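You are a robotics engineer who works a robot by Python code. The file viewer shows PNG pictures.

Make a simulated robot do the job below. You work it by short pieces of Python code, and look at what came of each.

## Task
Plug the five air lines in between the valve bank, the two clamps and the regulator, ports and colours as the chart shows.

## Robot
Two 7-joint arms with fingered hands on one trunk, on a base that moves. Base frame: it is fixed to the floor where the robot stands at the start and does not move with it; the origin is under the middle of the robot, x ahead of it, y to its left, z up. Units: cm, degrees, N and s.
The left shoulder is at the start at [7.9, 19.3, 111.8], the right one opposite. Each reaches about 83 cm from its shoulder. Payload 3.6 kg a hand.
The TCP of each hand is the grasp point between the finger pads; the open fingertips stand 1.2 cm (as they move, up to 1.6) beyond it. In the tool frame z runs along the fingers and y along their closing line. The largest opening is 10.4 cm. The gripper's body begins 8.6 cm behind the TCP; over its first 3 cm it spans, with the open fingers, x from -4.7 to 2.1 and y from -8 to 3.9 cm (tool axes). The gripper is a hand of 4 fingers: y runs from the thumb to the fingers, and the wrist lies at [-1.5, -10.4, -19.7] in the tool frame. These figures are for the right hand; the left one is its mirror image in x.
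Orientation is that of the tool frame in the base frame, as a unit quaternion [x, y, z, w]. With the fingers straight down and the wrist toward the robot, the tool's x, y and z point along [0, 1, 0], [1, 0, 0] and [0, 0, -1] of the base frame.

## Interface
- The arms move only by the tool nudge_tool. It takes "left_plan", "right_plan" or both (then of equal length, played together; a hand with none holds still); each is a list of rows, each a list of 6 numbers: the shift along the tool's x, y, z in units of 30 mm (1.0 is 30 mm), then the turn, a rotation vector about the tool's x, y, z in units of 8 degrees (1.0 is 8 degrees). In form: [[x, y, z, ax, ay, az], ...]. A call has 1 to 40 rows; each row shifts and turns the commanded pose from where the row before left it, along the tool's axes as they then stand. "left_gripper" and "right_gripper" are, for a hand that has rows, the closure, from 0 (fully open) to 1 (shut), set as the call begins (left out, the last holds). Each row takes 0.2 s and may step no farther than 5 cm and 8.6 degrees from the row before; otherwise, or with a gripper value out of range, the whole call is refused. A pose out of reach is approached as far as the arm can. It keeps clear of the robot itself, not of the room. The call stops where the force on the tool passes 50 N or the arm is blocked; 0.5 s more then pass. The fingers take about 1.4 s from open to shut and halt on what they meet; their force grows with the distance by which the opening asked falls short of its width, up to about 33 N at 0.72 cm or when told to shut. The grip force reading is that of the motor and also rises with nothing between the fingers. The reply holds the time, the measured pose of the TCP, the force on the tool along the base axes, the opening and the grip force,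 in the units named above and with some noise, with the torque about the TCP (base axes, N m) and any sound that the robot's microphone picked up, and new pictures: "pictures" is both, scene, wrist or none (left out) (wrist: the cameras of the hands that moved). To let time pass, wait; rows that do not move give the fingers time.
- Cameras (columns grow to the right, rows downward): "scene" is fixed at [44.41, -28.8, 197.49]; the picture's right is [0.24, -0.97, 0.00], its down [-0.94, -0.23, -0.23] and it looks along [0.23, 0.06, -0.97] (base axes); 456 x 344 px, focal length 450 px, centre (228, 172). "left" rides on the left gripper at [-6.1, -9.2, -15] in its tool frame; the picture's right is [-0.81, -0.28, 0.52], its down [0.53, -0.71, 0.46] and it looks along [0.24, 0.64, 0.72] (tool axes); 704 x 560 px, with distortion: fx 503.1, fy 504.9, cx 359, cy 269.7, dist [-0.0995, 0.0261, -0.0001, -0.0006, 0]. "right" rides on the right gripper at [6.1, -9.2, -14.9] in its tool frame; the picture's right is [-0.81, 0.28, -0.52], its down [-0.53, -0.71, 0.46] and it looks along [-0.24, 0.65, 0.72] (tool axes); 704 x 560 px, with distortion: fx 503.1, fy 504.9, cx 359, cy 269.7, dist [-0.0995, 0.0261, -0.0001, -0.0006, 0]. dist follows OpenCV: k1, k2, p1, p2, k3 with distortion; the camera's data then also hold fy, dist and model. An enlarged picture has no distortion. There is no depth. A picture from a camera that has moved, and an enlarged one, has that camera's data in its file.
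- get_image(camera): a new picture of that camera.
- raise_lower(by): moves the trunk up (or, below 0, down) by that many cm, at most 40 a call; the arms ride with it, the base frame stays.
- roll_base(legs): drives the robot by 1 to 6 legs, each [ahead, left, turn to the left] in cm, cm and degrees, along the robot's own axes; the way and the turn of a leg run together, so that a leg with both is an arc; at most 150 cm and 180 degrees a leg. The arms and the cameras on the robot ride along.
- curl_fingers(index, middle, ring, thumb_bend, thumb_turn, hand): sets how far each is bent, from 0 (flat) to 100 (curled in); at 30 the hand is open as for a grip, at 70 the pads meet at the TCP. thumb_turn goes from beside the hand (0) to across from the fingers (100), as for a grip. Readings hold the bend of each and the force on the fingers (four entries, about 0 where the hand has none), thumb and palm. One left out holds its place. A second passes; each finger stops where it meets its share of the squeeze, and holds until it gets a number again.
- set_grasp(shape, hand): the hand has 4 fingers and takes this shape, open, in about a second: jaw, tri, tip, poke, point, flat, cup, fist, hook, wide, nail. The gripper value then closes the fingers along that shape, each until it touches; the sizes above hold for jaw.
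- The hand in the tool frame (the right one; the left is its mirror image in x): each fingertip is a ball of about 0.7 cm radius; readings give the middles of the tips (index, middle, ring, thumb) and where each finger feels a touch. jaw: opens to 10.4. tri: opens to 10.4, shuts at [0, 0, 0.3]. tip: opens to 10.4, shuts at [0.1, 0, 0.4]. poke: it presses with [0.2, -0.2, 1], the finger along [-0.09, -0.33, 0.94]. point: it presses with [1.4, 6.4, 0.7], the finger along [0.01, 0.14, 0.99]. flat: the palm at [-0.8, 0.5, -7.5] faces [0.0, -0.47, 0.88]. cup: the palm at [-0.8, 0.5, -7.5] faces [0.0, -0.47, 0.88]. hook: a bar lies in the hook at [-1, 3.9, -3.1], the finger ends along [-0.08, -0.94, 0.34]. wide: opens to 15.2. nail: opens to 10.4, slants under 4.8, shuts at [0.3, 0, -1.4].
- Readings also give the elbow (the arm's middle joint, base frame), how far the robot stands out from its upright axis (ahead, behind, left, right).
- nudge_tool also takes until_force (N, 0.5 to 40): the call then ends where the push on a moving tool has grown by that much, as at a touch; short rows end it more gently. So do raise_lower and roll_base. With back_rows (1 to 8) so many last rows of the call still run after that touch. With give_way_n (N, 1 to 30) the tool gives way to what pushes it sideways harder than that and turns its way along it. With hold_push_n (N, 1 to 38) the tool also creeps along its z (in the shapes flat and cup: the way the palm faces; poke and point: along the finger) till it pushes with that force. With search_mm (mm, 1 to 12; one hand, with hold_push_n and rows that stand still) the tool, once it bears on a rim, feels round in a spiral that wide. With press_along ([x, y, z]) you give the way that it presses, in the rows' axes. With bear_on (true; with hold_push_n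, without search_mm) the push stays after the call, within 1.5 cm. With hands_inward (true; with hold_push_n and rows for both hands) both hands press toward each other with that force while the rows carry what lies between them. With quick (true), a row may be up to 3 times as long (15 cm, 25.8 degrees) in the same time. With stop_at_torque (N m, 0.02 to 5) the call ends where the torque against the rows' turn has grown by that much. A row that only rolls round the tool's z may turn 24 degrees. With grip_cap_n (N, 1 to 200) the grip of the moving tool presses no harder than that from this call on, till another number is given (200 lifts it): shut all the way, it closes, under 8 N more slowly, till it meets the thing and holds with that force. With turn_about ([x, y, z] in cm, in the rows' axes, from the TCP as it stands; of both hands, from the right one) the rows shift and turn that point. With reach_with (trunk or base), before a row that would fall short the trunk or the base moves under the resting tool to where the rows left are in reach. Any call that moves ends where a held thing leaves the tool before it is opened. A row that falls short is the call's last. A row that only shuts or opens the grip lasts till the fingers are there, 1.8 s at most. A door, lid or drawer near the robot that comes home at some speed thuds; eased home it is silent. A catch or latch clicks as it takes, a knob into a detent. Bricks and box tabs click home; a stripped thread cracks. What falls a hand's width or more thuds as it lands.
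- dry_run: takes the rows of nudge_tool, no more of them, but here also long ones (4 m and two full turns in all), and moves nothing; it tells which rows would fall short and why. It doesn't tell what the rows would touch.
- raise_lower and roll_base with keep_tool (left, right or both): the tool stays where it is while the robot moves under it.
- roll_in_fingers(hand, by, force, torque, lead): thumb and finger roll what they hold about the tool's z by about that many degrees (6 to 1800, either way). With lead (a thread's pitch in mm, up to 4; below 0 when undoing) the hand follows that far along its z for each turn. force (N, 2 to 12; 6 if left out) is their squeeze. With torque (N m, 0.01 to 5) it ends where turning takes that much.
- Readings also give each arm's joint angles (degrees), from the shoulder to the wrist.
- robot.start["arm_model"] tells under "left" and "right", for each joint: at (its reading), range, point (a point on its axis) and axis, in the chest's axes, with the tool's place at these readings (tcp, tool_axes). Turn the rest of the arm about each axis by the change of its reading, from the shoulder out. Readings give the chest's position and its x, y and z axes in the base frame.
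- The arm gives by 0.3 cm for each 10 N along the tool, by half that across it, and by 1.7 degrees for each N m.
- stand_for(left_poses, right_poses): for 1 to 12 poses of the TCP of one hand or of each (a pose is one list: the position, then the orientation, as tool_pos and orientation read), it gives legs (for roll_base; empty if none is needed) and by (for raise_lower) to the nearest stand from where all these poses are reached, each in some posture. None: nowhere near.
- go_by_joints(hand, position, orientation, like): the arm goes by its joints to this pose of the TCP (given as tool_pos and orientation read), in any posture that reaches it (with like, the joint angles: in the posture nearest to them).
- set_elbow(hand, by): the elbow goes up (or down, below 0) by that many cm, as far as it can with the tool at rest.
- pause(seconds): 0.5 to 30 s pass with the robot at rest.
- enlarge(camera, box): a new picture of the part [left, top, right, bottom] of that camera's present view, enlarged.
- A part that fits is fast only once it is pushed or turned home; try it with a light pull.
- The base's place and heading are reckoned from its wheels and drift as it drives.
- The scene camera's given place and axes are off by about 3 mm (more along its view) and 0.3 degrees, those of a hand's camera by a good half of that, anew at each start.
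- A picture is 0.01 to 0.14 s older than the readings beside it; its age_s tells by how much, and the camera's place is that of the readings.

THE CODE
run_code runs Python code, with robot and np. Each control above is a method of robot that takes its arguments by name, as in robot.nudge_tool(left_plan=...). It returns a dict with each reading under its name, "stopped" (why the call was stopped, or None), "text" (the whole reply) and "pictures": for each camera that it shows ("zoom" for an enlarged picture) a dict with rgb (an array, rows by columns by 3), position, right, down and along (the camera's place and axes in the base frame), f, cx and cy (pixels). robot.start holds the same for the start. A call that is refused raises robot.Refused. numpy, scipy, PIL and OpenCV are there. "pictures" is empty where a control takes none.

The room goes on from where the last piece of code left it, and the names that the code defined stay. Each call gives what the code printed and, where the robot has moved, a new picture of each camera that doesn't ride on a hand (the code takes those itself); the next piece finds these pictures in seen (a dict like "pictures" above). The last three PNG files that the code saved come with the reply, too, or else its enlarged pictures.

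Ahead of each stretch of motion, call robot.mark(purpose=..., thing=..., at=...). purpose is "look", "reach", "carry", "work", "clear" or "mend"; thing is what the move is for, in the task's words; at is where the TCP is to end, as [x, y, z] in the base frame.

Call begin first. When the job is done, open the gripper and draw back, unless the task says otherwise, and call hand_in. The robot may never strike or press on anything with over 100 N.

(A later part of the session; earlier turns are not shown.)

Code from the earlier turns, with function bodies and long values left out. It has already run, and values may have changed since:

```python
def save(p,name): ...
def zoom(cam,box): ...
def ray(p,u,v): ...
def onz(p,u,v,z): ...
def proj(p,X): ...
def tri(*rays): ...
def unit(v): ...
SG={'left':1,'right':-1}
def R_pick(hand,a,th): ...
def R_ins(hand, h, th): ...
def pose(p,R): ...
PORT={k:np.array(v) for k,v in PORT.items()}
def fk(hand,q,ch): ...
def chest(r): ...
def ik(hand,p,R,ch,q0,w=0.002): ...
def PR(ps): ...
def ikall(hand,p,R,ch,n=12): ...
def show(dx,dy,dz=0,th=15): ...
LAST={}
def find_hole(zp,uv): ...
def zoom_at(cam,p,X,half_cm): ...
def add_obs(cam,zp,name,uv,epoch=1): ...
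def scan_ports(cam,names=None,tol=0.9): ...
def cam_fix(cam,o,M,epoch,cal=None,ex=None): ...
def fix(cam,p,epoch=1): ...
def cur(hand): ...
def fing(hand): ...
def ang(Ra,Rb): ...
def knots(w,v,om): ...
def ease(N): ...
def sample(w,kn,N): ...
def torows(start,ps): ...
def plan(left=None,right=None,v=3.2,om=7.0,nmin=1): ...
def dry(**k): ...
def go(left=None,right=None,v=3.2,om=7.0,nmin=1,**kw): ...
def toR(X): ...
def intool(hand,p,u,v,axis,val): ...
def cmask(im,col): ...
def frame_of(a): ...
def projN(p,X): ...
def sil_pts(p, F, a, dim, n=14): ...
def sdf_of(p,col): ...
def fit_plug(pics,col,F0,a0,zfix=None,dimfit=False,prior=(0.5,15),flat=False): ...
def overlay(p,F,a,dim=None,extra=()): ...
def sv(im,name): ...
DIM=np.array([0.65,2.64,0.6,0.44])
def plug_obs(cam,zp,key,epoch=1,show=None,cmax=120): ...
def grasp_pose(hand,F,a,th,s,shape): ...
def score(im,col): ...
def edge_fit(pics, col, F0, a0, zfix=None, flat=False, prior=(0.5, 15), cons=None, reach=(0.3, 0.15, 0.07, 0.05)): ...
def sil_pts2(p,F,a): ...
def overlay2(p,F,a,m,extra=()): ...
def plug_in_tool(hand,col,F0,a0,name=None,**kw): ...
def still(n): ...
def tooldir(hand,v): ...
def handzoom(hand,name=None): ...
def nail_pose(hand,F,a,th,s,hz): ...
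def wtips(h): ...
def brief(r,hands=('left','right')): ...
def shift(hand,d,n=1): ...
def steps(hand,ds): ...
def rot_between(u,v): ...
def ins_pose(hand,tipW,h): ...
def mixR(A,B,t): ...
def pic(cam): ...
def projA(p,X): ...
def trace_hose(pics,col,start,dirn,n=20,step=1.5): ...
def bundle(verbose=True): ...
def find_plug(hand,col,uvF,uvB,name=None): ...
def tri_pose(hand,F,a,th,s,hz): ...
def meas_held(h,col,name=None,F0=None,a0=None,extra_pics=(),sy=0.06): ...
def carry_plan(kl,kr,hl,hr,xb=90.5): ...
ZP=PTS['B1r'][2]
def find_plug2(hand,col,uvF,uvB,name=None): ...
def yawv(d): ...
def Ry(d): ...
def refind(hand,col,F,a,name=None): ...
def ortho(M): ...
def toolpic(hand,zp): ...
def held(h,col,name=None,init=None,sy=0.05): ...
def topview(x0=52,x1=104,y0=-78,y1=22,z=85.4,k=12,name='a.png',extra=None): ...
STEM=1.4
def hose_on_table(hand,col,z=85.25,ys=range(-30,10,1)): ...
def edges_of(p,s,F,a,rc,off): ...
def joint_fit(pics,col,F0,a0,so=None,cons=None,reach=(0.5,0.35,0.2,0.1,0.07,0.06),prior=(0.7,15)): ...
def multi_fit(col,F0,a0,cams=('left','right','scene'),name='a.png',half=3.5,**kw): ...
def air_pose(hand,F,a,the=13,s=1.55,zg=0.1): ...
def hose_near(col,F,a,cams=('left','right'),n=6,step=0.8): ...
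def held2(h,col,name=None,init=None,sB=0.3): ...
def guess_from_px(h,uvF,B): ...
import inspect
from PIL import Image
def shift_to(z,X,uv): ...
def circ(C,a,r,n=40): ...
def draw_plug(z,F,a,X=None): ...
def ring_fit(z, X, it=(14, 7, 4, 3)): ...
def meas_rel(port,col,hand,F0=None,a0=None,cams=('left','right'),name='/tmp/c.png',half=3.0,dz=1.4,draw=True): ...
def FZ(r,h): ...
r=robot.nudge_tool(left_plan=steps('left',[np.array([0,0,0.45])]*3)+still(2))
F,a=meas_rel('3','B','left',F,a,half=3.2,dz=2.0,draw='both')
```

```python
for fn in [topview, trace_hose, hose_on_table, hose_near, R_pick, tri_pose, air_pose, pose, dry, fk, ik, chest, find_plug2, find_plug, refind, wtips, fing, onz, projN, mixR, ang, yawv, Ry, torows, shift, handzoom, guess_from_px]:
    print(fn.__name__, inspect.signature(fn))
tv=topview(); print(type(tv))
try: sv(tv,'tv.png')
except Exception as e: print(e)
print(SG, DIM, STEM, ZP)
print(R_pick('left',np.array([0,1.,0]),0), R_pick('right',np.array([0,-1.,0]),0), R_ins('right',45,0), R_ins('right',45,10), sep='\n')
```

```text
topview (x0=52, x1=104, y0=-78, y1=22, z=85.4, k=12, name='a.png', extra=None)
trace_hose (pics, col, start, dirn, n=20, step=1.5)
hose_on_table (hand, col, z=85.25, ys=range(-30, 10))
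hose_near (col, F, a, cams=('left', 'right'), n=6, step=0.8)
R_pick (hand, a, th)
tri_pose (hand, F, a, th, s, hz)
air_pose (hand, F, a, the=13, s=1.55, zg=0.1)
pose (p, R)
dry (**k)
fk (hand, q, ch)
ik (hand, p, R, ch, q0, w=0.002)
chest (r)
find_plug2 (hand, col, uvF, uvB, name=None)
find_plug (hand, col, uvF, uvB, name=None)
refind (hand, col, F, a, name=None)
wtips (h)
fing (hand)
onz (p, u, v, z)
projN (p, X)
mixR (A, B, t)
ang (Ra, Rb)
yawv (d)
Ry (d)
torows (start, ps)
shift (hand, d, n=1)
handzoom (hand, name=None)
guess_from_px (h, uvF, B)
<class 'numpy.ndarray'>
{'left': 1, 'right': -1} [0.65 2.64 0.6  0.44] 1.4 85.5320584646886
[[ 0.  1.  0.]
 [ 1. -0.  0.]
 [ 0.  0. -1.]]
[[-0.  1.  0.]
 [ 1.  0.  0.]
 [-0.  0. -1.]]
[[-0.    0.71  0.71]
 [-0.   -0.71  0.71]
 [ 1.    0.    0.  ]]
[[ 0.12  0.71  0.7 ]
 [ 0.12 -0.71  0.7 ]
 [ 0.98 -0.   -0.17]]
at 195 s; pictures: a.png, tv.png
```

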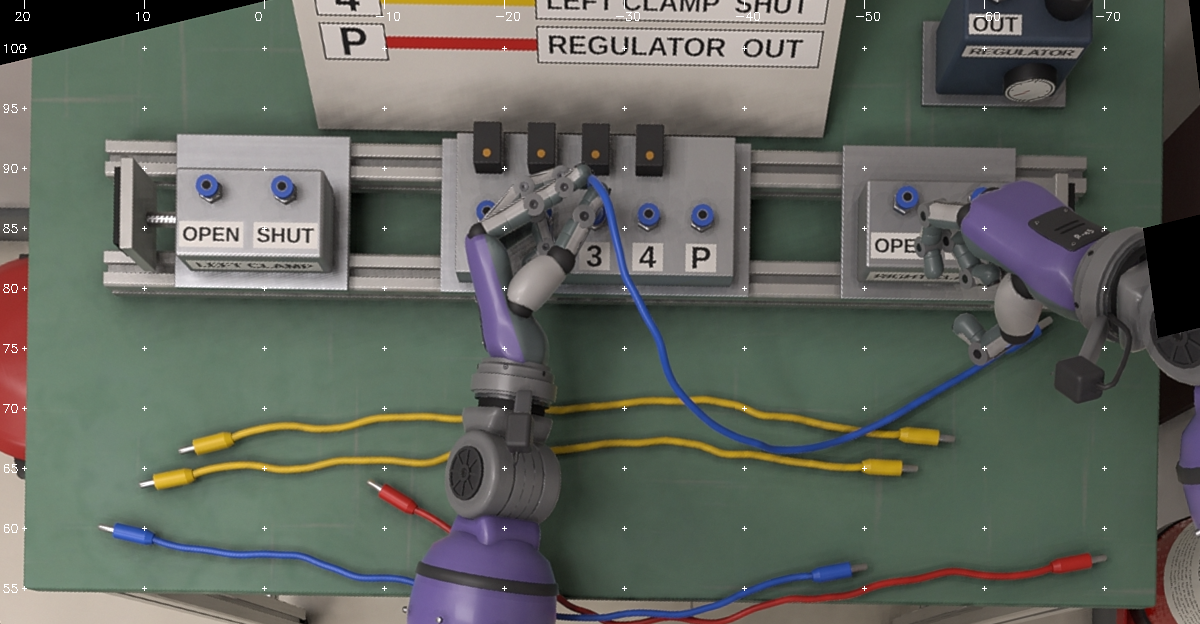

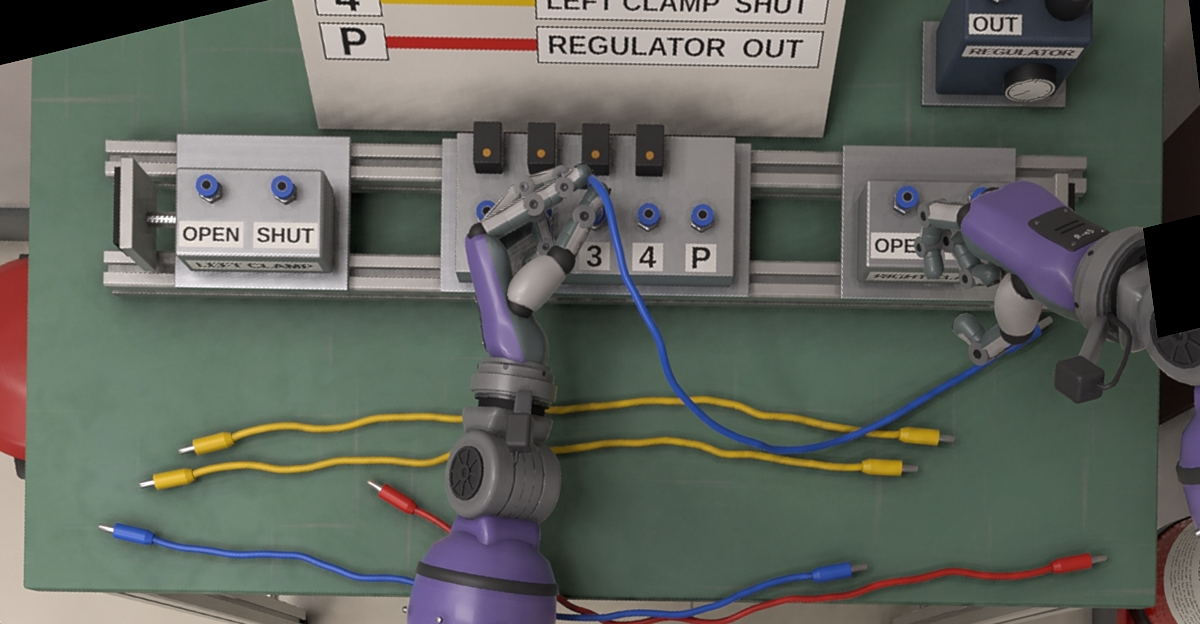

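```python
pS=pic('scene'); pR=pic('right'); pL=pic('left')
p,R=cur('right')
zS=zoom_at('scene',pS,p+R@np.array([0,-1,-2.]),7)
Image.fromarray(zS['rgb']).save('/tmp/d_S.png')
zR=zoom('right',[250,220,560,560]) if False else None
print(fing('right') if False else LAST['right_fingertips'], LAST['right_bend'])
for nm,t in zip('imrt',LAST['right_fingertips']):
    W=p+R@np.array(t); print(nm,W,proj(zS,W),proj(pR,W))
Image.fromarray(pR['rgb']).save('/tmp/d_R.png')
```

```text
[[0.26, 2.15, -1.23], [-0.81, -0.42, -4.78], [-2.45, -0.7, -5.55], [0.24, -2.22, -1.5]] [70.0, 93.0, 95.0, 50.0, 100.0]
i [ 74.83 -51.02 105.28] [193.02  96.87] [381.09 303.16]
m [ 73.53 -54.08 108.34] [300.48 130.19] [454.35 338.55]
r [ 74.11 -55.8  108.57] [355.11 124.22] [512.43 364.63]
t [ 71.   -53.13 105.55] [235.88 210.87] [351.83 404.66]
at 195 s; pictures: d_S.png, d_R.png
```

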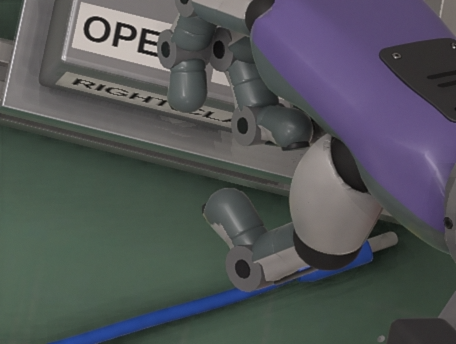

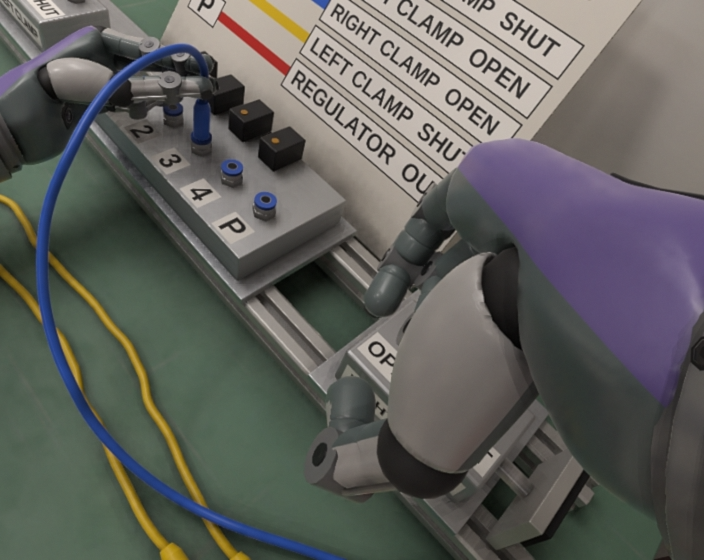

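```python
J,e=tri(ray(pR,320,455),ray(zS,243+11,268+3)); print('thumb IP pin',R.T@(J-p),e)
print(R_pick('left',np.array([0,1.,0]),-12))
print(LAST['chest'] if 'chest' in LAST else [k for k in LAST.keys()])
```

```text
thumb IP pin [ 1.16 -4.57 -2.6 ] [0.009, 0.009]
[[ 0.    1.    0.  ]
 [ 0.98  0.   -0.21]
 [-0.21  0.   -0.98]]
['stopped', 'clock', 'left_tool_pos', 'left_orientation', 'left_contact_force', 'left_torque', 'left_opening', 'left_finger_force', 'left_shape', 'left_bend', 'left_finger forces', 'left_fingertips', 'left_joint angles', 'left_elbow', 'right_tool_pos', 'right_orientation', 'right_contact_force', 'right_torque', 'right_opening', 'right_finger_force', 'right_shape', 'right_bend', 'right_finger forces', 'right_fingertips', 'right_joint angles', 'right_elbow', 'trunk travel left (down, up)', 'robot x, y, heading', 'stands out', 'chest position', 'chest axes', "left joints allow a turn about the tool's z of", "right joints allow a turn about the tool's z of", 'left_mean force', 'right_mean force', 'stopped in row 1 (right hand)', 'stopped in row 5 (right hand)', 'heard', 'stopped in row 23 (right hand)', 'stopped in row 10 (right hand)', 'stopped in row 17 (right hand)', 'stopped in row 5 (left hand)']
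at 195 s; pictures: none, as the robot has not moved
```

```python
from scipy.spatial.transform import Rotation as Rot
ch=chest(LAST); print(ch)
print([ (j['range']) for j in robot.start['arm_model']['left']['joints']] if 'joints' in robot.start['arm_model']['left'] else robot.start['arm_model']['left'])
print(LAST['trunk travel left (down, up)'])
def Rz(d): return Rot.from_euler('z',d,degrees=True).as_matrix()
def Rx(d): return Rot.from_euler('x',d,degrees=True).as_matrix()
for yaw in (32,15,0):
  for th in (0,-15,-30):
    R=R_pick('left',Rz(yaw)@np.array([0,1.,0]),th); P=np.array([71.7,-56,85.85])-R@np.array([-0.25,0,-1.3])
    pl,Rl=cur('left')
    try:
        r=dry(left=[(np.array([79,-22,98.5]),Rl),(np.array([72,-30,106.]),mixR(Rl,R,0.6)),(P+[0,0,8],R),(P,R)],v=6,om=12)
        print(yaw,th,r if isinstance(r,str) else r)
    except Exception as e: print(yaw,th,e)
```

```text
ext': 'left hand would fall short: row 17, 18, 19, 20, 21 (row 17: joint 2 at its end (1 is at the shoulder); short by 0.8 cm and 1.0 degrees; no clear posture reaches the last pose from here; it does with the base 0.0 cm ahead and -10.0 to the left; it does with the tool turned by [-13.0, -8.0, 0.0] degrees about the base axes; with reach_with the robot looks for a place from which the rows are in reach)\nleft fingertips at the last pose, as now bent (base frame): [[72.8, -57.0, 84.8], [72.0, -55.8, 83.8], [68.7, -51.9, 89.3], [71.1, -57.2, 84.4]]', 'left hand would fall short': 'row 17, 18, 19, 20, 21 (row 17: joint 2 at its end (1 is at the shoulder); short by 0.8 cm and 1.0 degrees; no clear posture reaches the last pose from here; it does with the base 0.0 cm ahead and -10.0 to the left; it does with the tool turned by [-13.0, -8.0, 0.0] degrees about the base axes; with reach_with the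 robot looks for a place from which the rows are in reach)', 'left fingertips at the last pose, as now bent (base frame)': [[72.8, -57.0, 84.8], [72.0, -55.8, 83.8], [68.7, -51.9, 89.3], [71.1, -57.2, 84.4]], 'pictures': {}}
24 rows: left hand would fall short: row 19, 20, 21, 22, 23, 24 (row 19: joint 2 at its end (1 is at the shoulder); short by 2.8 cm and 4.0 degrees; no clear posture reaches the last pose from here; it does with the base 0.0 cm ahead and -10.0 to the left; it does with the tool turned by [-29.0, -8.0, 0.0] degrees about the base axes; with reach_with the robot looks for a place from which the rows are in reach)
left fingertips at the last pose, as now bent (base frame): [[72.2, -56.6, 84.3], [71.8, -54.8, 84.2], [70.6, -53.5, 91.4], [70.6, -56.1, 84.3]]
15 0 {'stopped': None, 'text': 'left hand would fall short: row 19, 20, 21, 22, 23, 24 (row 19: joint 2 at its end (1 is at the shoulder); short by 2.8 cm and 4.0 degrees; no clear posture reaches the last pose from here; it does with the base 0.0 cm ahead and -10.0 to the left; it does with the tool turned by [-29.0, -8.0, 0.0] degrees about the base axes; with reach_with the robot looks for a place from which the rows are in reach)\nleft fingertips at the last pose, as now bent (base frame): [[72.2, -56.6, 84.3], [71.8, -54.8, 84.2], [70.6, -53.5, 91.4], [70.6, -56.1, 84.3]]', 'left hand would fall short': 'row 19, 20, 21, 22, 23, 24 (row 19: joint 2 at its end (1 is at the shoulder); short by 2.8 cm and 4.0 degrees; no clear posture reaches the last pose from here; it does with the base 0.0 cm ahead and -10.0 to the left; it does with the tool turned by [-29.0, -8.0, 0.0] degrees about the base axes; with reach_with the robot looks for a place from which the rows are in reach)', 'left fingertips at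 the last pose, as now bent (base frame)': [[72.2, -56.6, 84.3], [71.8, -54.8, 84.2], [70.6, -53.5, 91.4], [70.6, -56.1, 84.3]], 'pictures': {}}
22 rows: left hand would fall short: row 18, 19, 20, 21, 22 (row 18: joint 2 at its end (1 is at the shoulder); short by 1.0 cm and 1.0 degrees; no clear posture reaches the last pose from here; it does with the base 0.0 cm ahead and -10.0 to the left; it does with the tool turned by [-14.0, -4.0, 0.0] degrees about the base axes; with reach_with the robot looks for a place from which the rows are in reach)
left fingertips at the last pose, as now bent (base frame): [[72.4, -57.0, 84.5], [71.9, -55.3, 83.9], [70.3, -52.2, 90.5], [70.7, -56.5, 84.2]]
15 -15 {'stopped': None, 'text': 'left hand would fall short: row 18, 19, 20, 21, 22 (row 18: joint 2 at its end (1 is at the shoulder); short by 1.0 cm and 1.0 degrees; no clear posture reaches the last pose from here; it does with the base 0.0 cm ahead and -10.0 to the left; it does with the tool turned by [-14.0, -4.0, 0.0] degrees about the base axes; with reach_with the robot looks for a place from which the rows are in reach)\nleft fingertips at the last pose, as now bent (base frame): [[72.4, -57.0, 84.5], [71.9, -55.3, 83.9], [70.3, -52.2, 90.5], [70.7, -56.5, 84.2]]', 'left hand would fall short': 'row 18, 19, 20, 21, 22 (row 18: joint 2 at its end (1 is at the shoulder); short by 1.0 cm and 1.0 degrees; no clear posture reaches the last pose from here; it does with the base 0.0 cm ahead and -10.0 to the left; it does with the tool turned by [-14.0, -4.0, 0.0] degrees about the base axes; with reach_with the robot looks for a place from which the rows are in reach)', 'left fingertips at the last pose, as now bent (base frame)': [[72.4, -57.0, 84.5], [71.9, -55.3, 83.9], [70.3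, -52.2, 90.5], [70.7, -56.5, 84.2]], 'pictures': {}}
21 rows: every row is in reach
left fingertips at the last pose, as now bent (base frame): [[72.5, -57.3, 84.9], [72.1, -55.9, 83.9], [70.0, -51.2, 89.3], [70.9, -57.0, 84.4]]
15 -30 {'stopped': None, 'text': 'every row is in reach\nleft fingertips at the last pose, as now bent (base frame): [[72.5, -57.3, 84.9], [72.1, -55.9, 83.9], [70.0, -51.2, 89.3], [70.9, -57.0, 84.4]]', 'every row is in reach': '', 'left fingertips at the last pose, as now bent (base frame)': [[72.5, -57.3, 84.9], [72.1, -55.9, 83.9], [70.0, -51.2, 89.3], [70.9, -57.0, 84.4]], 'pictures': {}}
24 rows: left hand would fall short: row 19, 20, 21, 22, 23, 24 (row 19: joint 2 at its end (1 is at the shoulder); short by 0.3 cm and 0.0 degrees; no clear posture reaches the last pose from here; it does with the base 0.0 cm ahead and -10.0 to the left; it does with the tool turned by [-21.0, -21.0, 0.0] degrees about the base axes; with reach_with the robot looks for a place from which the rows are in reach)
left fingertips at the last pose, as now bent (base frame): [[72.1, -56.7, 84.3], [72.1, -54.9, 84.2], [71.3, -53.3, 91.4], [70.6, -55.8, 84.3]]
0 0 {'stopped': None, 'text': 'left hand would fall short: row 19, 20, 21, 22, 23, 24 (row 19: joint 2 at its end (1 is at the shoulder); short by 0.3 cm and 0.0 degrees; no clear posture reaches the last pose from here; it does with the base 0.0 cm ahead and -10.0 to the left; it does with the tool turned by [-21.0, -21.0, 0.0] degrees about the base axes; with reach_with the robot looks for a place from which the rows are in reach)\nleft fingertips at the last pose, as now bent (base frame): [[72.1, -56.7, 84.3], [72.1, -54.9, 84.2], [71.3, -53.3, 91.4], [70.6, -55.8, 84.3]]', 'left hand would fall short':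 'row 19, 20, 21, 22, 23, 24 (row 19: joint 2 at its end (1 is at the shoulder); short by 0.3 cm and 0.0 degrees; no clear posture reaches the last pose from here; it does with the base 0.0 cm ahead and -10.0 to the left; it does with the tool turned by [-21.0, -21.0, 0.0] degrees about the base axes; with reach_with the robot looks for a place from which the rows are in reach)', 'left fingertips at the last pose, as now bent (base frame)': [[72.1, -56.7, 84.3], [72.1, -54.9, 84.2], [71.3, -53.3, 91.4], [70.6, -55.8, 84.3]], 'pictures': {}}
23 rows: every row is in reach
left fingertips at the last pose, as now bent (base frame): [[72.1, -57.1, 84.5], [72.1, -55.4, 84.0], [71.3, -52.0, 90.5], [70.6, -56.2, 84.3]]
0 -15 {'stopped': None, 'text': 'every row is in reach\nleft fingertips at the last pose, as now bent (base frame): [[72.1, -57.1, 84.5], [72.1, -55.4, 84.0], [71.3, -52.0, 90.5], [70.6, -56.2, 84.3]]', 'every row is in reach': '', 'left fingertips at the last pose, as now bent (base frame)': [[72.1, -57.1, 84.5], [72.1, -55.4, 84.0], [71.3, -52.0, 90.5], [70.6, -56.2, 84.3]], 'pictures': {}}
22 rows: every row is in reach
left fingertips at the last pose, as now bent (base frame): [[72.1, -57.5, 84.9], [72.1, -56.0, 83.9], [71.3, -51.0, 89.3], [70.6, -56.7, 84.4]]
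0 -30 {'stopped': None, 'text': 'every row is in reach\nleft fingertips at the last pose, as now bent (base frame): [[72.1, -57.5, 84.9], [72.1, -56.0, 83.9], [71.3, -51.0, 89.3], [70.6, -56.7, 84.4]]', 'every row is in reach': '', 'left fingertips at the last pose, as now bent (base frame)': [[72.1, -57.5, 84.9], [72.1, -56.0, 83.9], [71.3, -51.0, 89.3], [70.6, -56.7, 84.4]], 'pictures': {}}
at 195 s; pictures: scene
```

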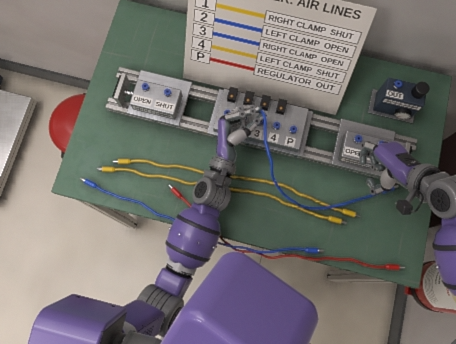

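```python
import io, contextlib
def dr(**k):
    with contextlib.redirect_stdout(io.StringIO()):
        r=dry(**k)
    t=[l for l in r['text'].split('\n') if 'fingertips' not in l]
    print('DRY:',' | '.join(t)[:420]); return 'every row is in reach' in r['text']
pl,Rl=cur('left'); pr,Rr=cur('right')
Rp=R_pick('left',Rz(30)@np.array([0,1.,0]),-12)
L=[(pl+[0,0,-0.15],Rl),(pl+[-4,4,0.6],Rl),(np.array([74.,-22.5,104]),mixR(Rl,Rp,0.35)),(np.array([71.,-30,106.5]),mixR(Rl,Rp,0.75))]
Rw=R_ins('right',45,0)
Rr_=[(np.array([70.,-69,105]),Rw)]
dr(left=L[1:],right=Rr_)
out=plan(left=L[1:],right=Rr_); print(type(out), {k:len(v) for k,v in out.items()} if isinstance(out,dict) else len(out))
```

```text
DRY: every row is in reach
<class 'dict'> {'left_plan': 18, 'right_plan': 18}
at 195 s; pictures: scene
```

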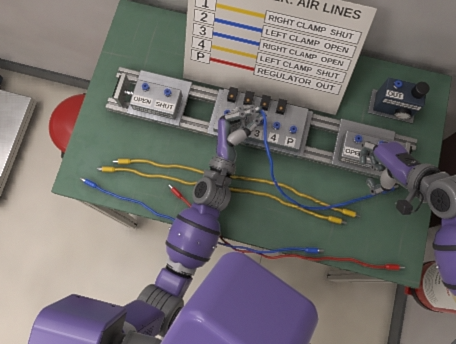

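```python
robot.mark(purpose='clear',thing='blue air line at valve port 3',at=[71,-30,106.5])
P=plan(left=L[1:],right=Rr_)
r=robot.nudge_tool(left_plan=still(3)+P['left_plan'],right_plan=P['right_plan']+still(3),left_gripper=0.72); brief(r)
robot.mark(purpose='reach',thing='blue air line, hose near its free plug',at=[71.7,-56,85])
r=robot.roll_base(legs=[[0,-10,0]]); brief(r); print(r['robot x, y, heading'])
topview();
```

```text
stopped: None t 200.4 []
  left [70.95, -30.03, 106.93] [0.462, 0.838, -0.115, 0.265] F [-0.8, -0.1, 0.1]  T [-0.02, -0.02, -0.01] open 3.0 grip 0.1 q [77.9, 12.4, -52.5, 123.6, 11.5, -114.3, 102.5] elb [52.85, -3.22, 104.18]
  right [70.05, -68.98, 104.98] [0.654, 0.273, 0.653, -0.269] F [0.7, -0.6, 0.1]  T [0.01, 0.0, 0.02] open 2.89 grip 0.0 q [6.7, 37.9, 32.8, 106.2, 99.9, -27.3, 35.9] elb [21.9, -66.63, 98.0]
stopped: None t 204.8 []
  left [70.74, -40.34, 106.82] [0.463, 0.837, -0.118, 0.266] F [0.0, 1.0, 0.1]  T [0.01, 0.01, -0.02] open 3.0 grip 0.0 q [77.8, 12.4, -52.5, 123.7, 11.6, -114.2, 102.5] elb [52.73, -13.45, 103.94]
  right [69.89, -79.06, 105.04] [0.658, 0.267, 0.654, -0.263] F [1.2, 3.8, 2.6]  T [-0.09, 0.34, -0.54] open 2.89 grip 0.0 q [5.9, 38.6, 32.3, 107.1, 97.9, -25.6, 38.5] elb [21.36, -76.88, 97.75]
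[20.4, -36.79, -0.6]
at 205 s; pictures: scene, a.png
```

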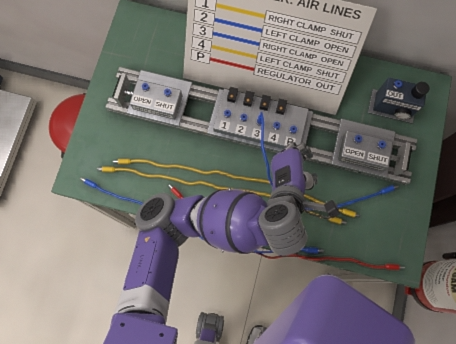

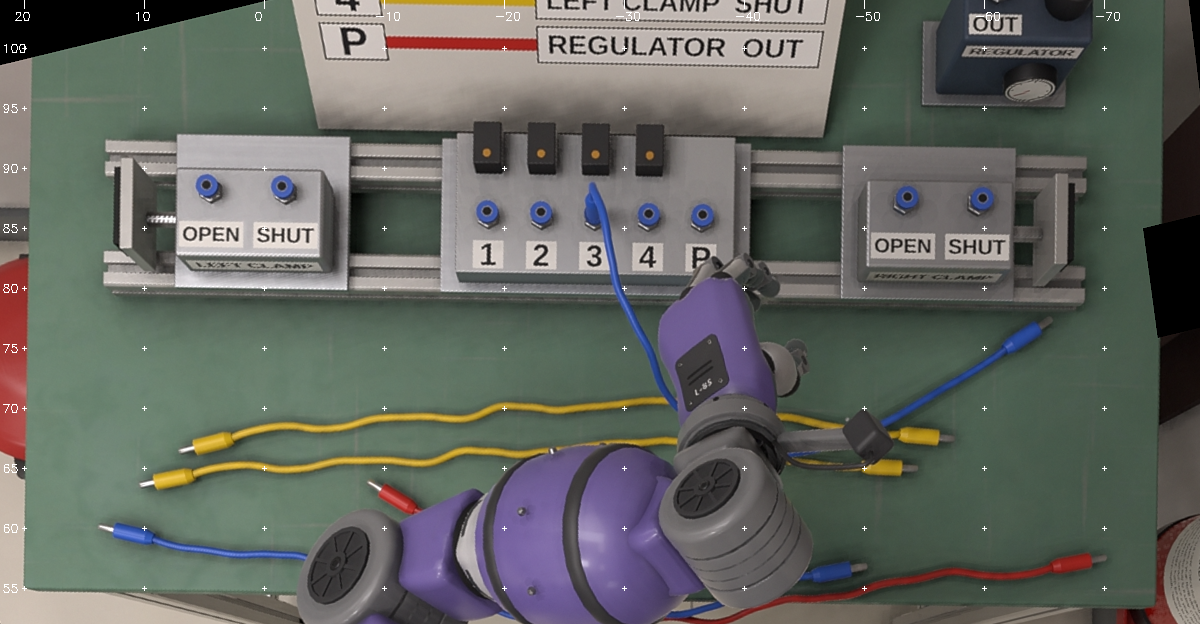

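```python
r=robot.pause(seconds=0.5); brief(r); print(r['stands out'])
pR=pic('right'); pS=pic('scene')
Image.fromarray(pR['rgb']).save('/tmp/d_R.png'); Image.fromarray(pS['rgb']).resize((1368,1032),Image.BICUBIC).save('/tmp/d_S.png')
```

```text
stopped: None t 205.3 []
  left [70.9, -40.23, 106.86] [0.463, 0.837, -0.116, 0.266] F [0.1, 1.3, -0.3] [-0.29, -0.02, 0.3] T [0.05, 0.04, -0.02] open 3.0 grip 0.1 q [77.8, 12.5, -52.4, 123.7, 11.6, -114.2, 102.5] elb [52.73, -13.45, 103.94]
  right [69.86, -79.1, 105.01] [0.659, 0.267, 0.652, -0.262] F [-0.1, 1.0, -0.1] [0.5, 1.42, 0.93] T [0.0, 0.02, 0.01] open 2.89 grip 0.0 q [5.7, 38.8, 32.2, 107.3, 97.4, -25.2, 39.1] elb [21.05, -76.77, 98.01]
[54.2, 26.0, 31.1, 55.5]
at 205 s; pictures: scene, d_R.png, d_S.png
```

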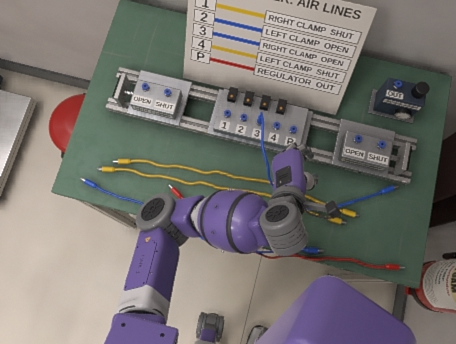

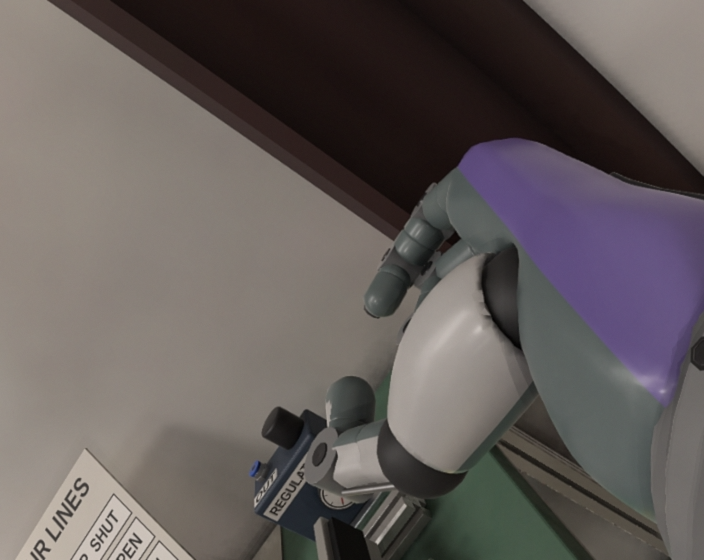

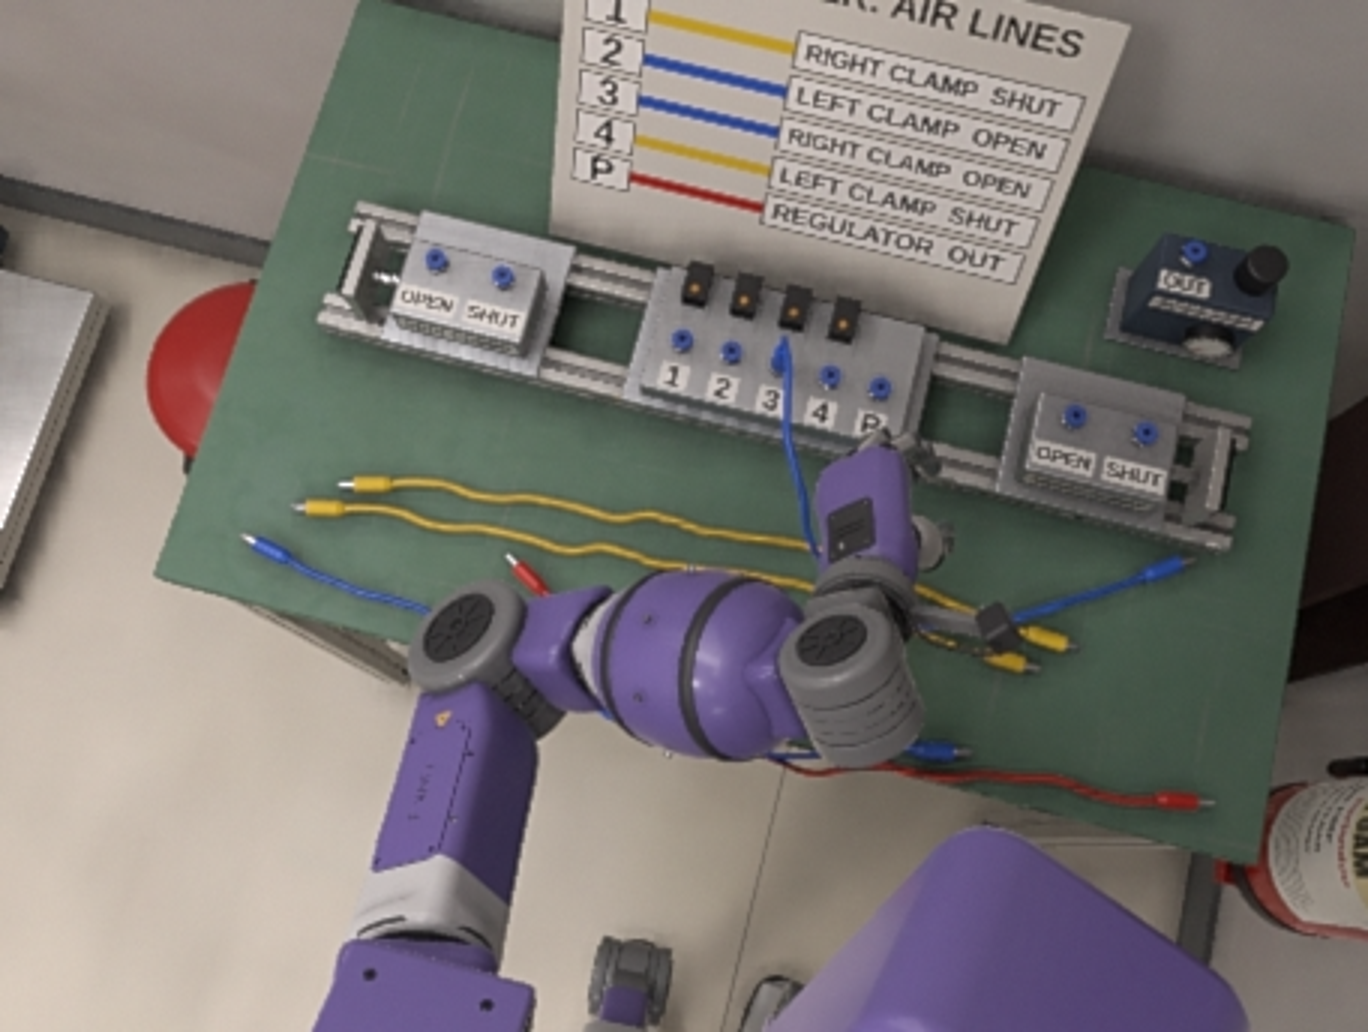

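```python
for u,v,z in [(1180,900,0),(1170,960,0),(1213,900,8),(1205,940,8),(1285,680,0)]:
    print(u,v,z,onz(pS,u/3,v/3,z))
print(pS['position'])
```

```text
1180 900 0 [ 53.14 -98.53   0.  ]
1170 960 0 [ 44.82 -98.41   0.  ]
1213 900 8 [  53.85 -100.06    8.  ]
1205 940 8 [ 48.46 -99.78   8.  ]
1285 680 0 [  87.51 -108.68    0.  ]
[ 44.48 -29.24 197.95]
at 205 s; pictures: none, as the robot has not moved
```

```python
r=robot.set_grasp(shape='nail',hand='left'); brief(r,('left',))
Pn=np.array([71.7,-56.0,85.85])
Rp=R_pick('left',Rz(28)@np.array([0,1.,0]),-12)
NP={'left':np.array([-0.27,0,-1.35]),'right':np.array([0.27,0,-1.35])}
hov=Pn-Rp@NP['left']+np.array([-0.3,0.5,4.5])
pl,Rl=cur('left')
L=[(np.array([71.2,-51,99.]),mixR(Rl,Rp,0.8)),(hov,Rp)]
ok=dr(left=L+[(Pn-Rp@NP['left'],Rp)])
if ok:
    r=go(left=L,left_gripper=0.8); brief(r)
    pL=pic('left'); Image.fromarray(pL['rgb']).save('/tmp/d_L.png')
```

```text
stopped: None t 206.2 []
  left [70.91, -40.19, 106.86] [0.463, 0.838, -0.117, 0.265] F [-0.3, -0.4, 0.4]  T [0.01, 0.01, 0.01] open 9.81 grip 0.0 q [77.8, 12.5, -52.5, 123.7, 11.6, -114.2, 102.5] elb [52.73, -13.45, 103.94]
DRY: every row is in reach
stopped: None t 208.9 []
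  left [71.34, -55.68, 88.87] [0.513, 0.852, -0.055, 0.09] F [-0.1, -0.5, 0.1]  T [0.01, 0.02, -0.01] open 2.16 grip 0.0 q [92.0, -11.7, -89.4, 73.1, 29.3, -93.7, 116.6] elb [54.37, -27.02, 109.59]
   left err [-0.07 -0.17 -0.1 ] 0.18 rows 11
stopped: None t 208.9 []
  left [71.34, -55.68, 88.87] [0.513, 0.852, -0.055, 0.09] F [-0.1, -0.5, 0.1]  T [0.01, 0.02, -0.01] open 2.16 grip 0.0 q [92.0, -11.7, -89.4, 73.1, 29.3, -93.7, 116.6] elb [54.37, -27.02, 109.59]
  right [69.86, -79.1, 105.0] [0.659, 0.266, 0.652, -0.264] F [0.5, 1.3, -0.5]  T [-0.03, 0.05, -0.08] open 2.89 grip 0.1 q [5.7, 38.8, 32.3, 107.3, 97.5, -25.3, 39.0] elb [21.23, -76.8, 98.32]
at 209 s; pictures: scene, d_L.png
```

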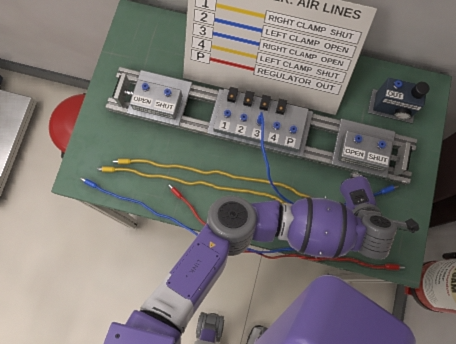

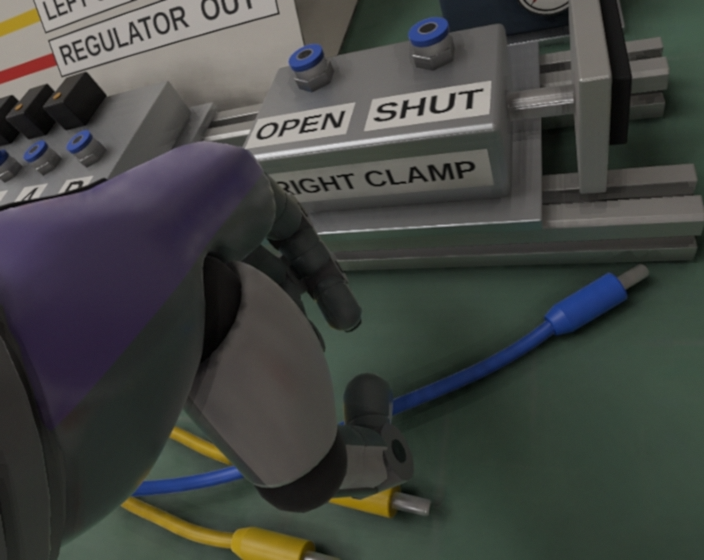

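```python
def port_offsets(cam,names):
    p=pic(cam); out={}
    for n in names:
        X=PORT[n]; uv=proj(p,X)
        if not(8<uv[0]<696 and 8<uv[1]<552): continue
        z=zoom_at(cam,p,X,2.2); h=ring_fit(z,X); W=onz(z,h[0][0],h[0][1],X[2]); out[n]=W-X
        print(n,'offset',W-X,'grow %.1f n %d rms %.2f'%h[1:])
    return out
o=port_offsets('left',['4','P','RO','RS'])
for u,v,z in [(618,282,85.53),(555,322,85.53),(520,345,85.4),(480,368,85.3),(440,388,85.25),(400,405,85.25),(225,474,85.7),(150,488,85.5),(395,502,85.53),(430,507,85.53)]:
    print((u,v),onz(pL,u,v,z))
print(wtips('left'))
```

```text
4 offset [-0.04  0.03  0.  ] grow 0.3 n 90 rms 0.39
P offset [-0.05 -0.02  0.  ] grow 0.3 n 87 rms 0.31
RO offset [-0.1  -0.14  0.  ] grow 0.6 n 90 rms 0.48
RS offset [-0.13 -0.17  0.  ] grow 0.8 n 85 rms 0.64
(618, 282) [ 76.87 -64.6   85.53]
(555, 322) [ 75.04 -62.05  85.53]
(520, 345) [ 74.06 -60.65  85.4 ]
(480, 368) [ 73.05 -59.05  85.3 ]
(440, 388) [ 72.14 -57.45  85.25]
(400, 405) [ 71.32 -55.83  85.25]
(225, 474) [ 67.56 -48.6   85.7 ]
(150, 488) [ 66.45 -44.61  85.5 ]
(395, 502) [ 67.45 -56.29  85.53]
(430, 507) [ 67.44 -57.63  85.53]
  left index [ 72.94 -54.8   90.32] thumb [ 69.68 -56.41  90.33] touch []
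None
at 209 s; pictures: 570_zoom.png, 571_zoom.png, 572_zoom.png
```

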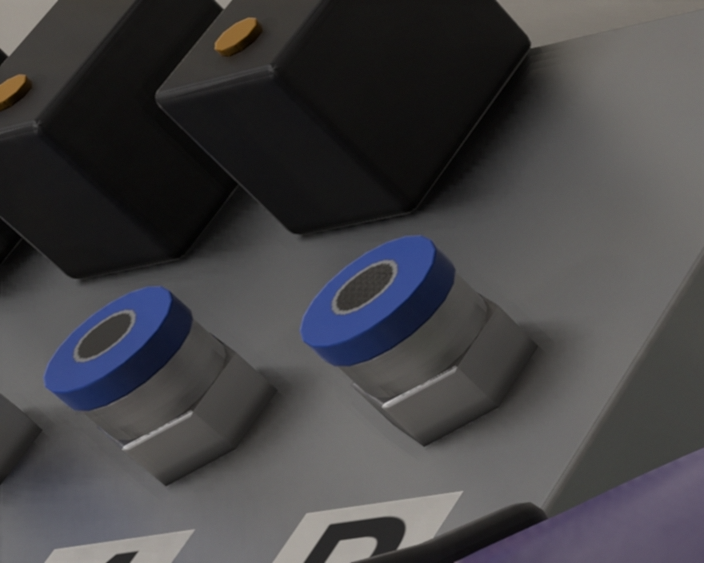

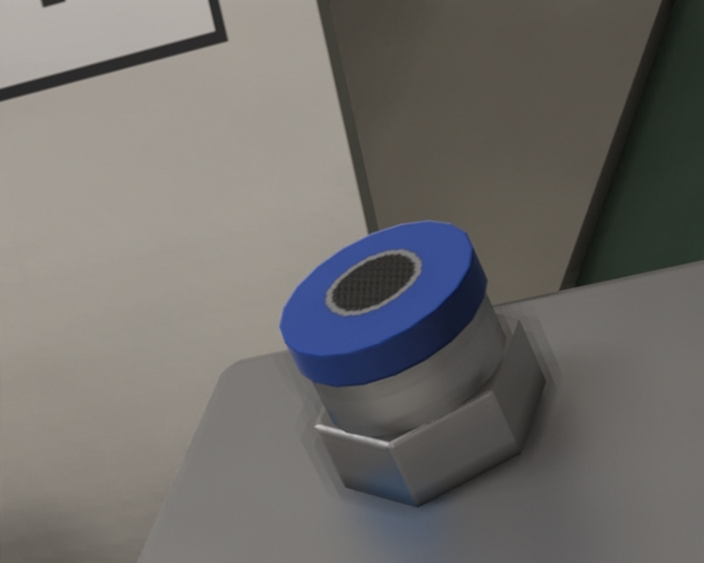

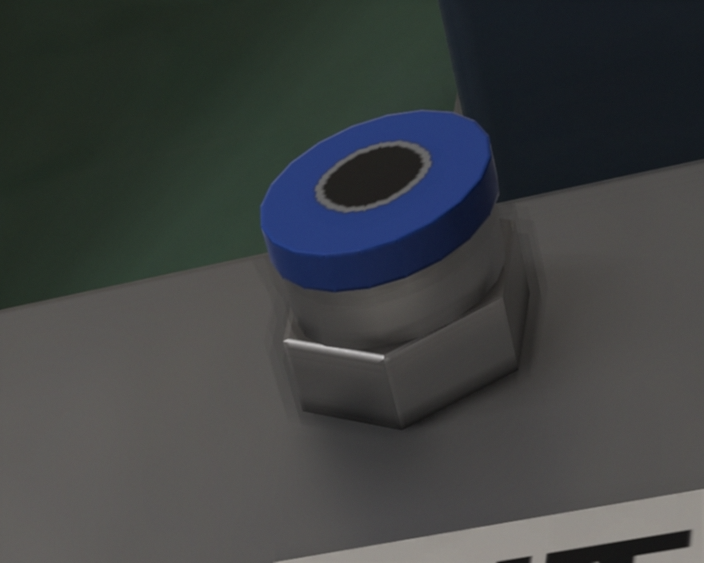

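```python
def tipsW(h):
    p,R=cur(h); return [p+R@np.array(t) for t in LAST[h+'_fingertips']]
def nail_down(h,xy,zt=85.85):
    T=tipsW(h); c=(T[0]+T[3])/2; zl=min(T[0][2],T[3][2])
    dxy=np.array([xy[0]-c[0],xy[1]-c[1],0]); dz=zl-(zt+0.45)
    n=max(2,int(np.ceil(dz/1.6)))
    w=np.ones(n); w[-1]=0.6; w/=w.sum(); wx=np.zeros(n); wx[:max(1,n-1)]=1; wx/=wx.sum()
    ds=[dxy*wx[i]+np.array([0,0,-dz*w[i]]) for i in range(n)]+[np.array([0,0,-0.2])]*5
    r=robot.nudge_tool(**{h+'_plan':steps(h,ds)},until_force=2.5); brief(r,(h,)); wtips(h); return r
def nail_shut(h):
    r=robot.nudge_tool(**{h+'_plan':still(3),h+'_gripper':1.0},grip_cap_n=5,hold_push_n=3); brief(r,(h,)); wtips(h); print(r[h+'_fingertips']); return r
r=nail_down('left',(71.5,-56.2))
pL=pic('left'); z=zoom('left',[290,260,500,530]); 
```

```text
stopped: stopped in row 8 (left hand): the force on the tool changed by as much as was asked; the commanded pose now lies on the row's line, as far along as the tool got t 212.1 []
  left [71.54, -56.29, 84.2] [0.513, 0.852, -0.056, 0.091] F [-0.4, 0.9, 1.2]  T [0.01, 0.0, 0.02] open 2.15 grip 0.1 q [88.2, -14.0, -92.7, 65.5, 26.8, -87.4, 117.4] elb [53.32, -28.28, 107.67]
  left index [ 73.14 -55.41  85.65] thumb [ 69.88 -57.02  85.66] touch [array([ 69.51, -56.96,  84.95])]
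at 212 s; pictures: scene, 575_zoom.png
```

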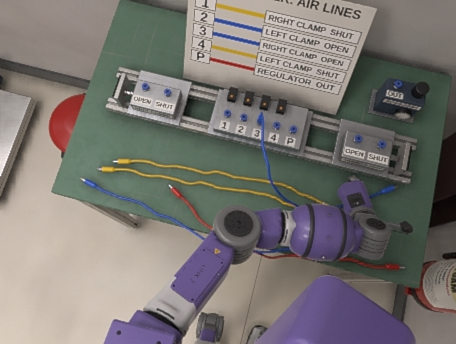

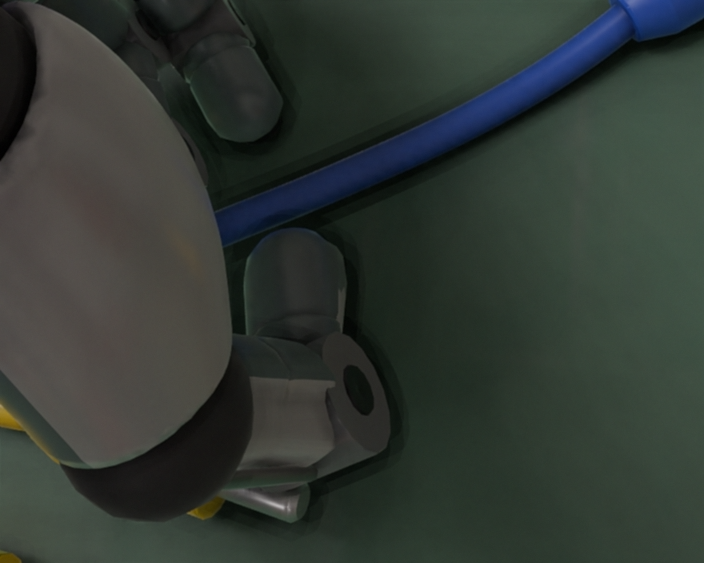

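```python
r=nail_shut('left')
robot.mark(purpose='carry',thing='blue air line, free end up to the right hand',at=[71.5,-49,100])
r=robot.nudge_tool(left_plan=steps('left',[np.array([0,0,0.8])]*2+[np.array([-0.1,0.3,1.2])]*2),grip_cap_n=8); brief(r,('left',)); print(r['left_fingertips'])
z=zoom('left',[290,230,660,530]); 
```

```text
stopped: None t 214.0 []
  left [71.53, -56.29, 84.23] [0.513, 0.852, -0.055, 0.091] F [0.7, 0.8, 0.9] [0.25, 0.27, 3.09] T [-0.01, 0.0, 0.04] open 0.14 grip 5.6 q [88.2, -14.0, -92.7, 65.6, 26.7, -87.5, 117.4] elb [53.32, -28.28, 107.67]
  left index [ 72.15 -56.14  85.52] thumb [ 70.46 -56.82  85.7 ] touch [array([ 72.24, -55.65,  84.89]), array([ 70.91, -56.33,  84.96])]
[[-0.43, 0.62, -1.23], [0.82, -0.44, -5.15], [2.46, -0.66, -6.04], [-0.28, -1.2, -1.44]]
stopped: None t 215.3 []
  left [71.35, -55.51, 88.28] [0.513, 0.852, -0.055, 0.091] F [-0.2, -0.5, -0.6]  T [-0.04, -0.01, -0.01] open 0.03 grip 3.2 q [91.0, -12.0, -89.3, 72.1, 28.3, -93.0, 116.3] elb [54.18, -27.16, 109.07]
[[-0.43, 0.62, -1.23], [0.88, -0.32, -5.5], [2.56, -0.48, -6.19], [-0.24, -1.16, -1.49]]
at 215 s; pictures: scene, 579_zoom.png
```

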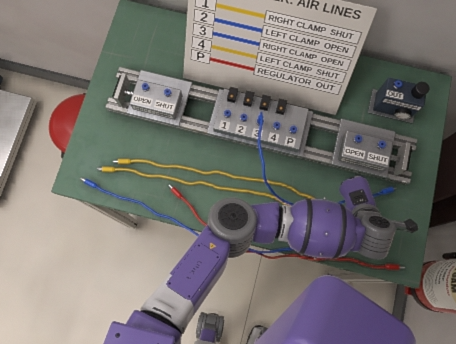

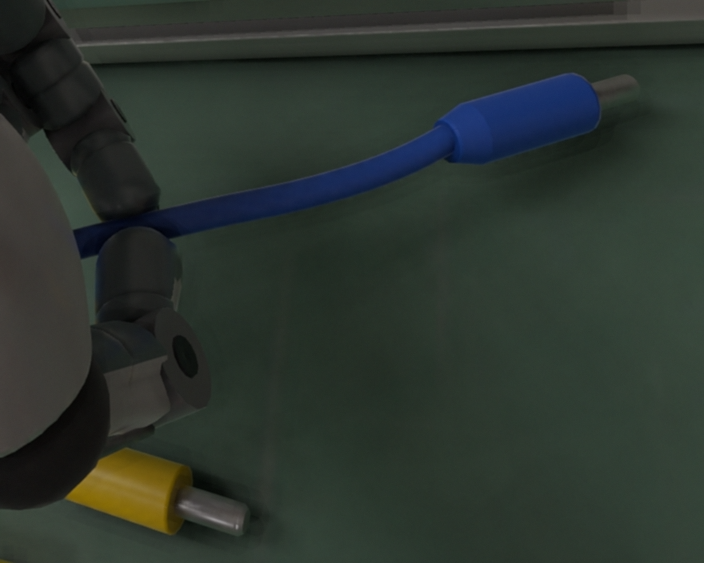

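```python
def R_grab(hand,a,h):
    # tool x along the plug axis (plug on the ring side), tool z as near as can be to yaw h
    x=unit(np.array(a,float))*SG[hand]; z0=R_ins(hand,h,0)[:,2]; z=unit(z0-x*(z0@x)); return np.c_[x,np.cross(z,x),z]
r=robot.set_grasp(shape='tri',hand='right')
pl,Rl=cur('left'); pr,Rr=cur('right')
H=np.array([71.5,-48.5,100.]); RH=R_pick('left',np.array([0,1.,0]),0)
Rg=R_grab('right',[0,-0.42,-0.9],45); pre=np.array([72.3,-53.2,99.])-8.5*Rg[:,2]
L=[(pl+[0,2.5,6],mixR(Rl,RH,0.4)),(H,RH)]
Rr_=[(pr+[-1,2,-0.5],Rr),(pre,Rg)]
print(pre,Rg)
if dr(left=L,right=Rr_):
    r=go(left=L,right=Rr_,right_gripper=0.72,v=2.6,om=6); print(r['left_fingertips'])
    r=robot.pause(seconds=0.5)
    pL=pic('left'); pR=pic('right'); Image.fromarray(pL['rgb']).save('/tmp/d_L.png'); Image.fromarray(pR['rgb']).save('/tmp/d_R.png')
```

```text
[ 66.   -58.37 101.41] [[-0.    0.67  0.74]
 [ 0.42 -0.67  0.61]
 [ 0.91  0.31 -0.28]]
DRY: every row is in reach
stopped: None t 219.4 []
  left [71.56, -48.74, 100.04] [0.705, 0.709, 0.002, -0.001] F [-0.1, -0.7, -0.5]  T [0.01, -0.02, 0.01] open 0.03 grip 3.6 q [109.0, 4.2, -86.5, 93.8, 47.7, -92.9, 87.9] elb [58.0, -18.67, 118.43]
  right [66.05, -58.52, 101.45] [0.698, 0.39, 0.591, -0.105] F [-0.5, -0.2, 0.6]  T [-0.03, -0.01, -0.01] open 3.04 grip 0.0 q [1.6, 11.8, 13.0, 138.0, 27.8, -28.9, 56.0] elb [17.46, -63.0, 91.84]
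   left err [ 0.06 -0.24  0.04] 0.41 rows 12
   right err [ 0.05 -0.15  0.04] 0.31 rows 12
[[-0.43, 0.62, -1.23], [0.88, -0.32, -5.5], [2.56, -0.48, -6.19], [-0.24, -1.16, -1.49]]
at 220 s; pictures: scene, d_L.png, d_R.png
```

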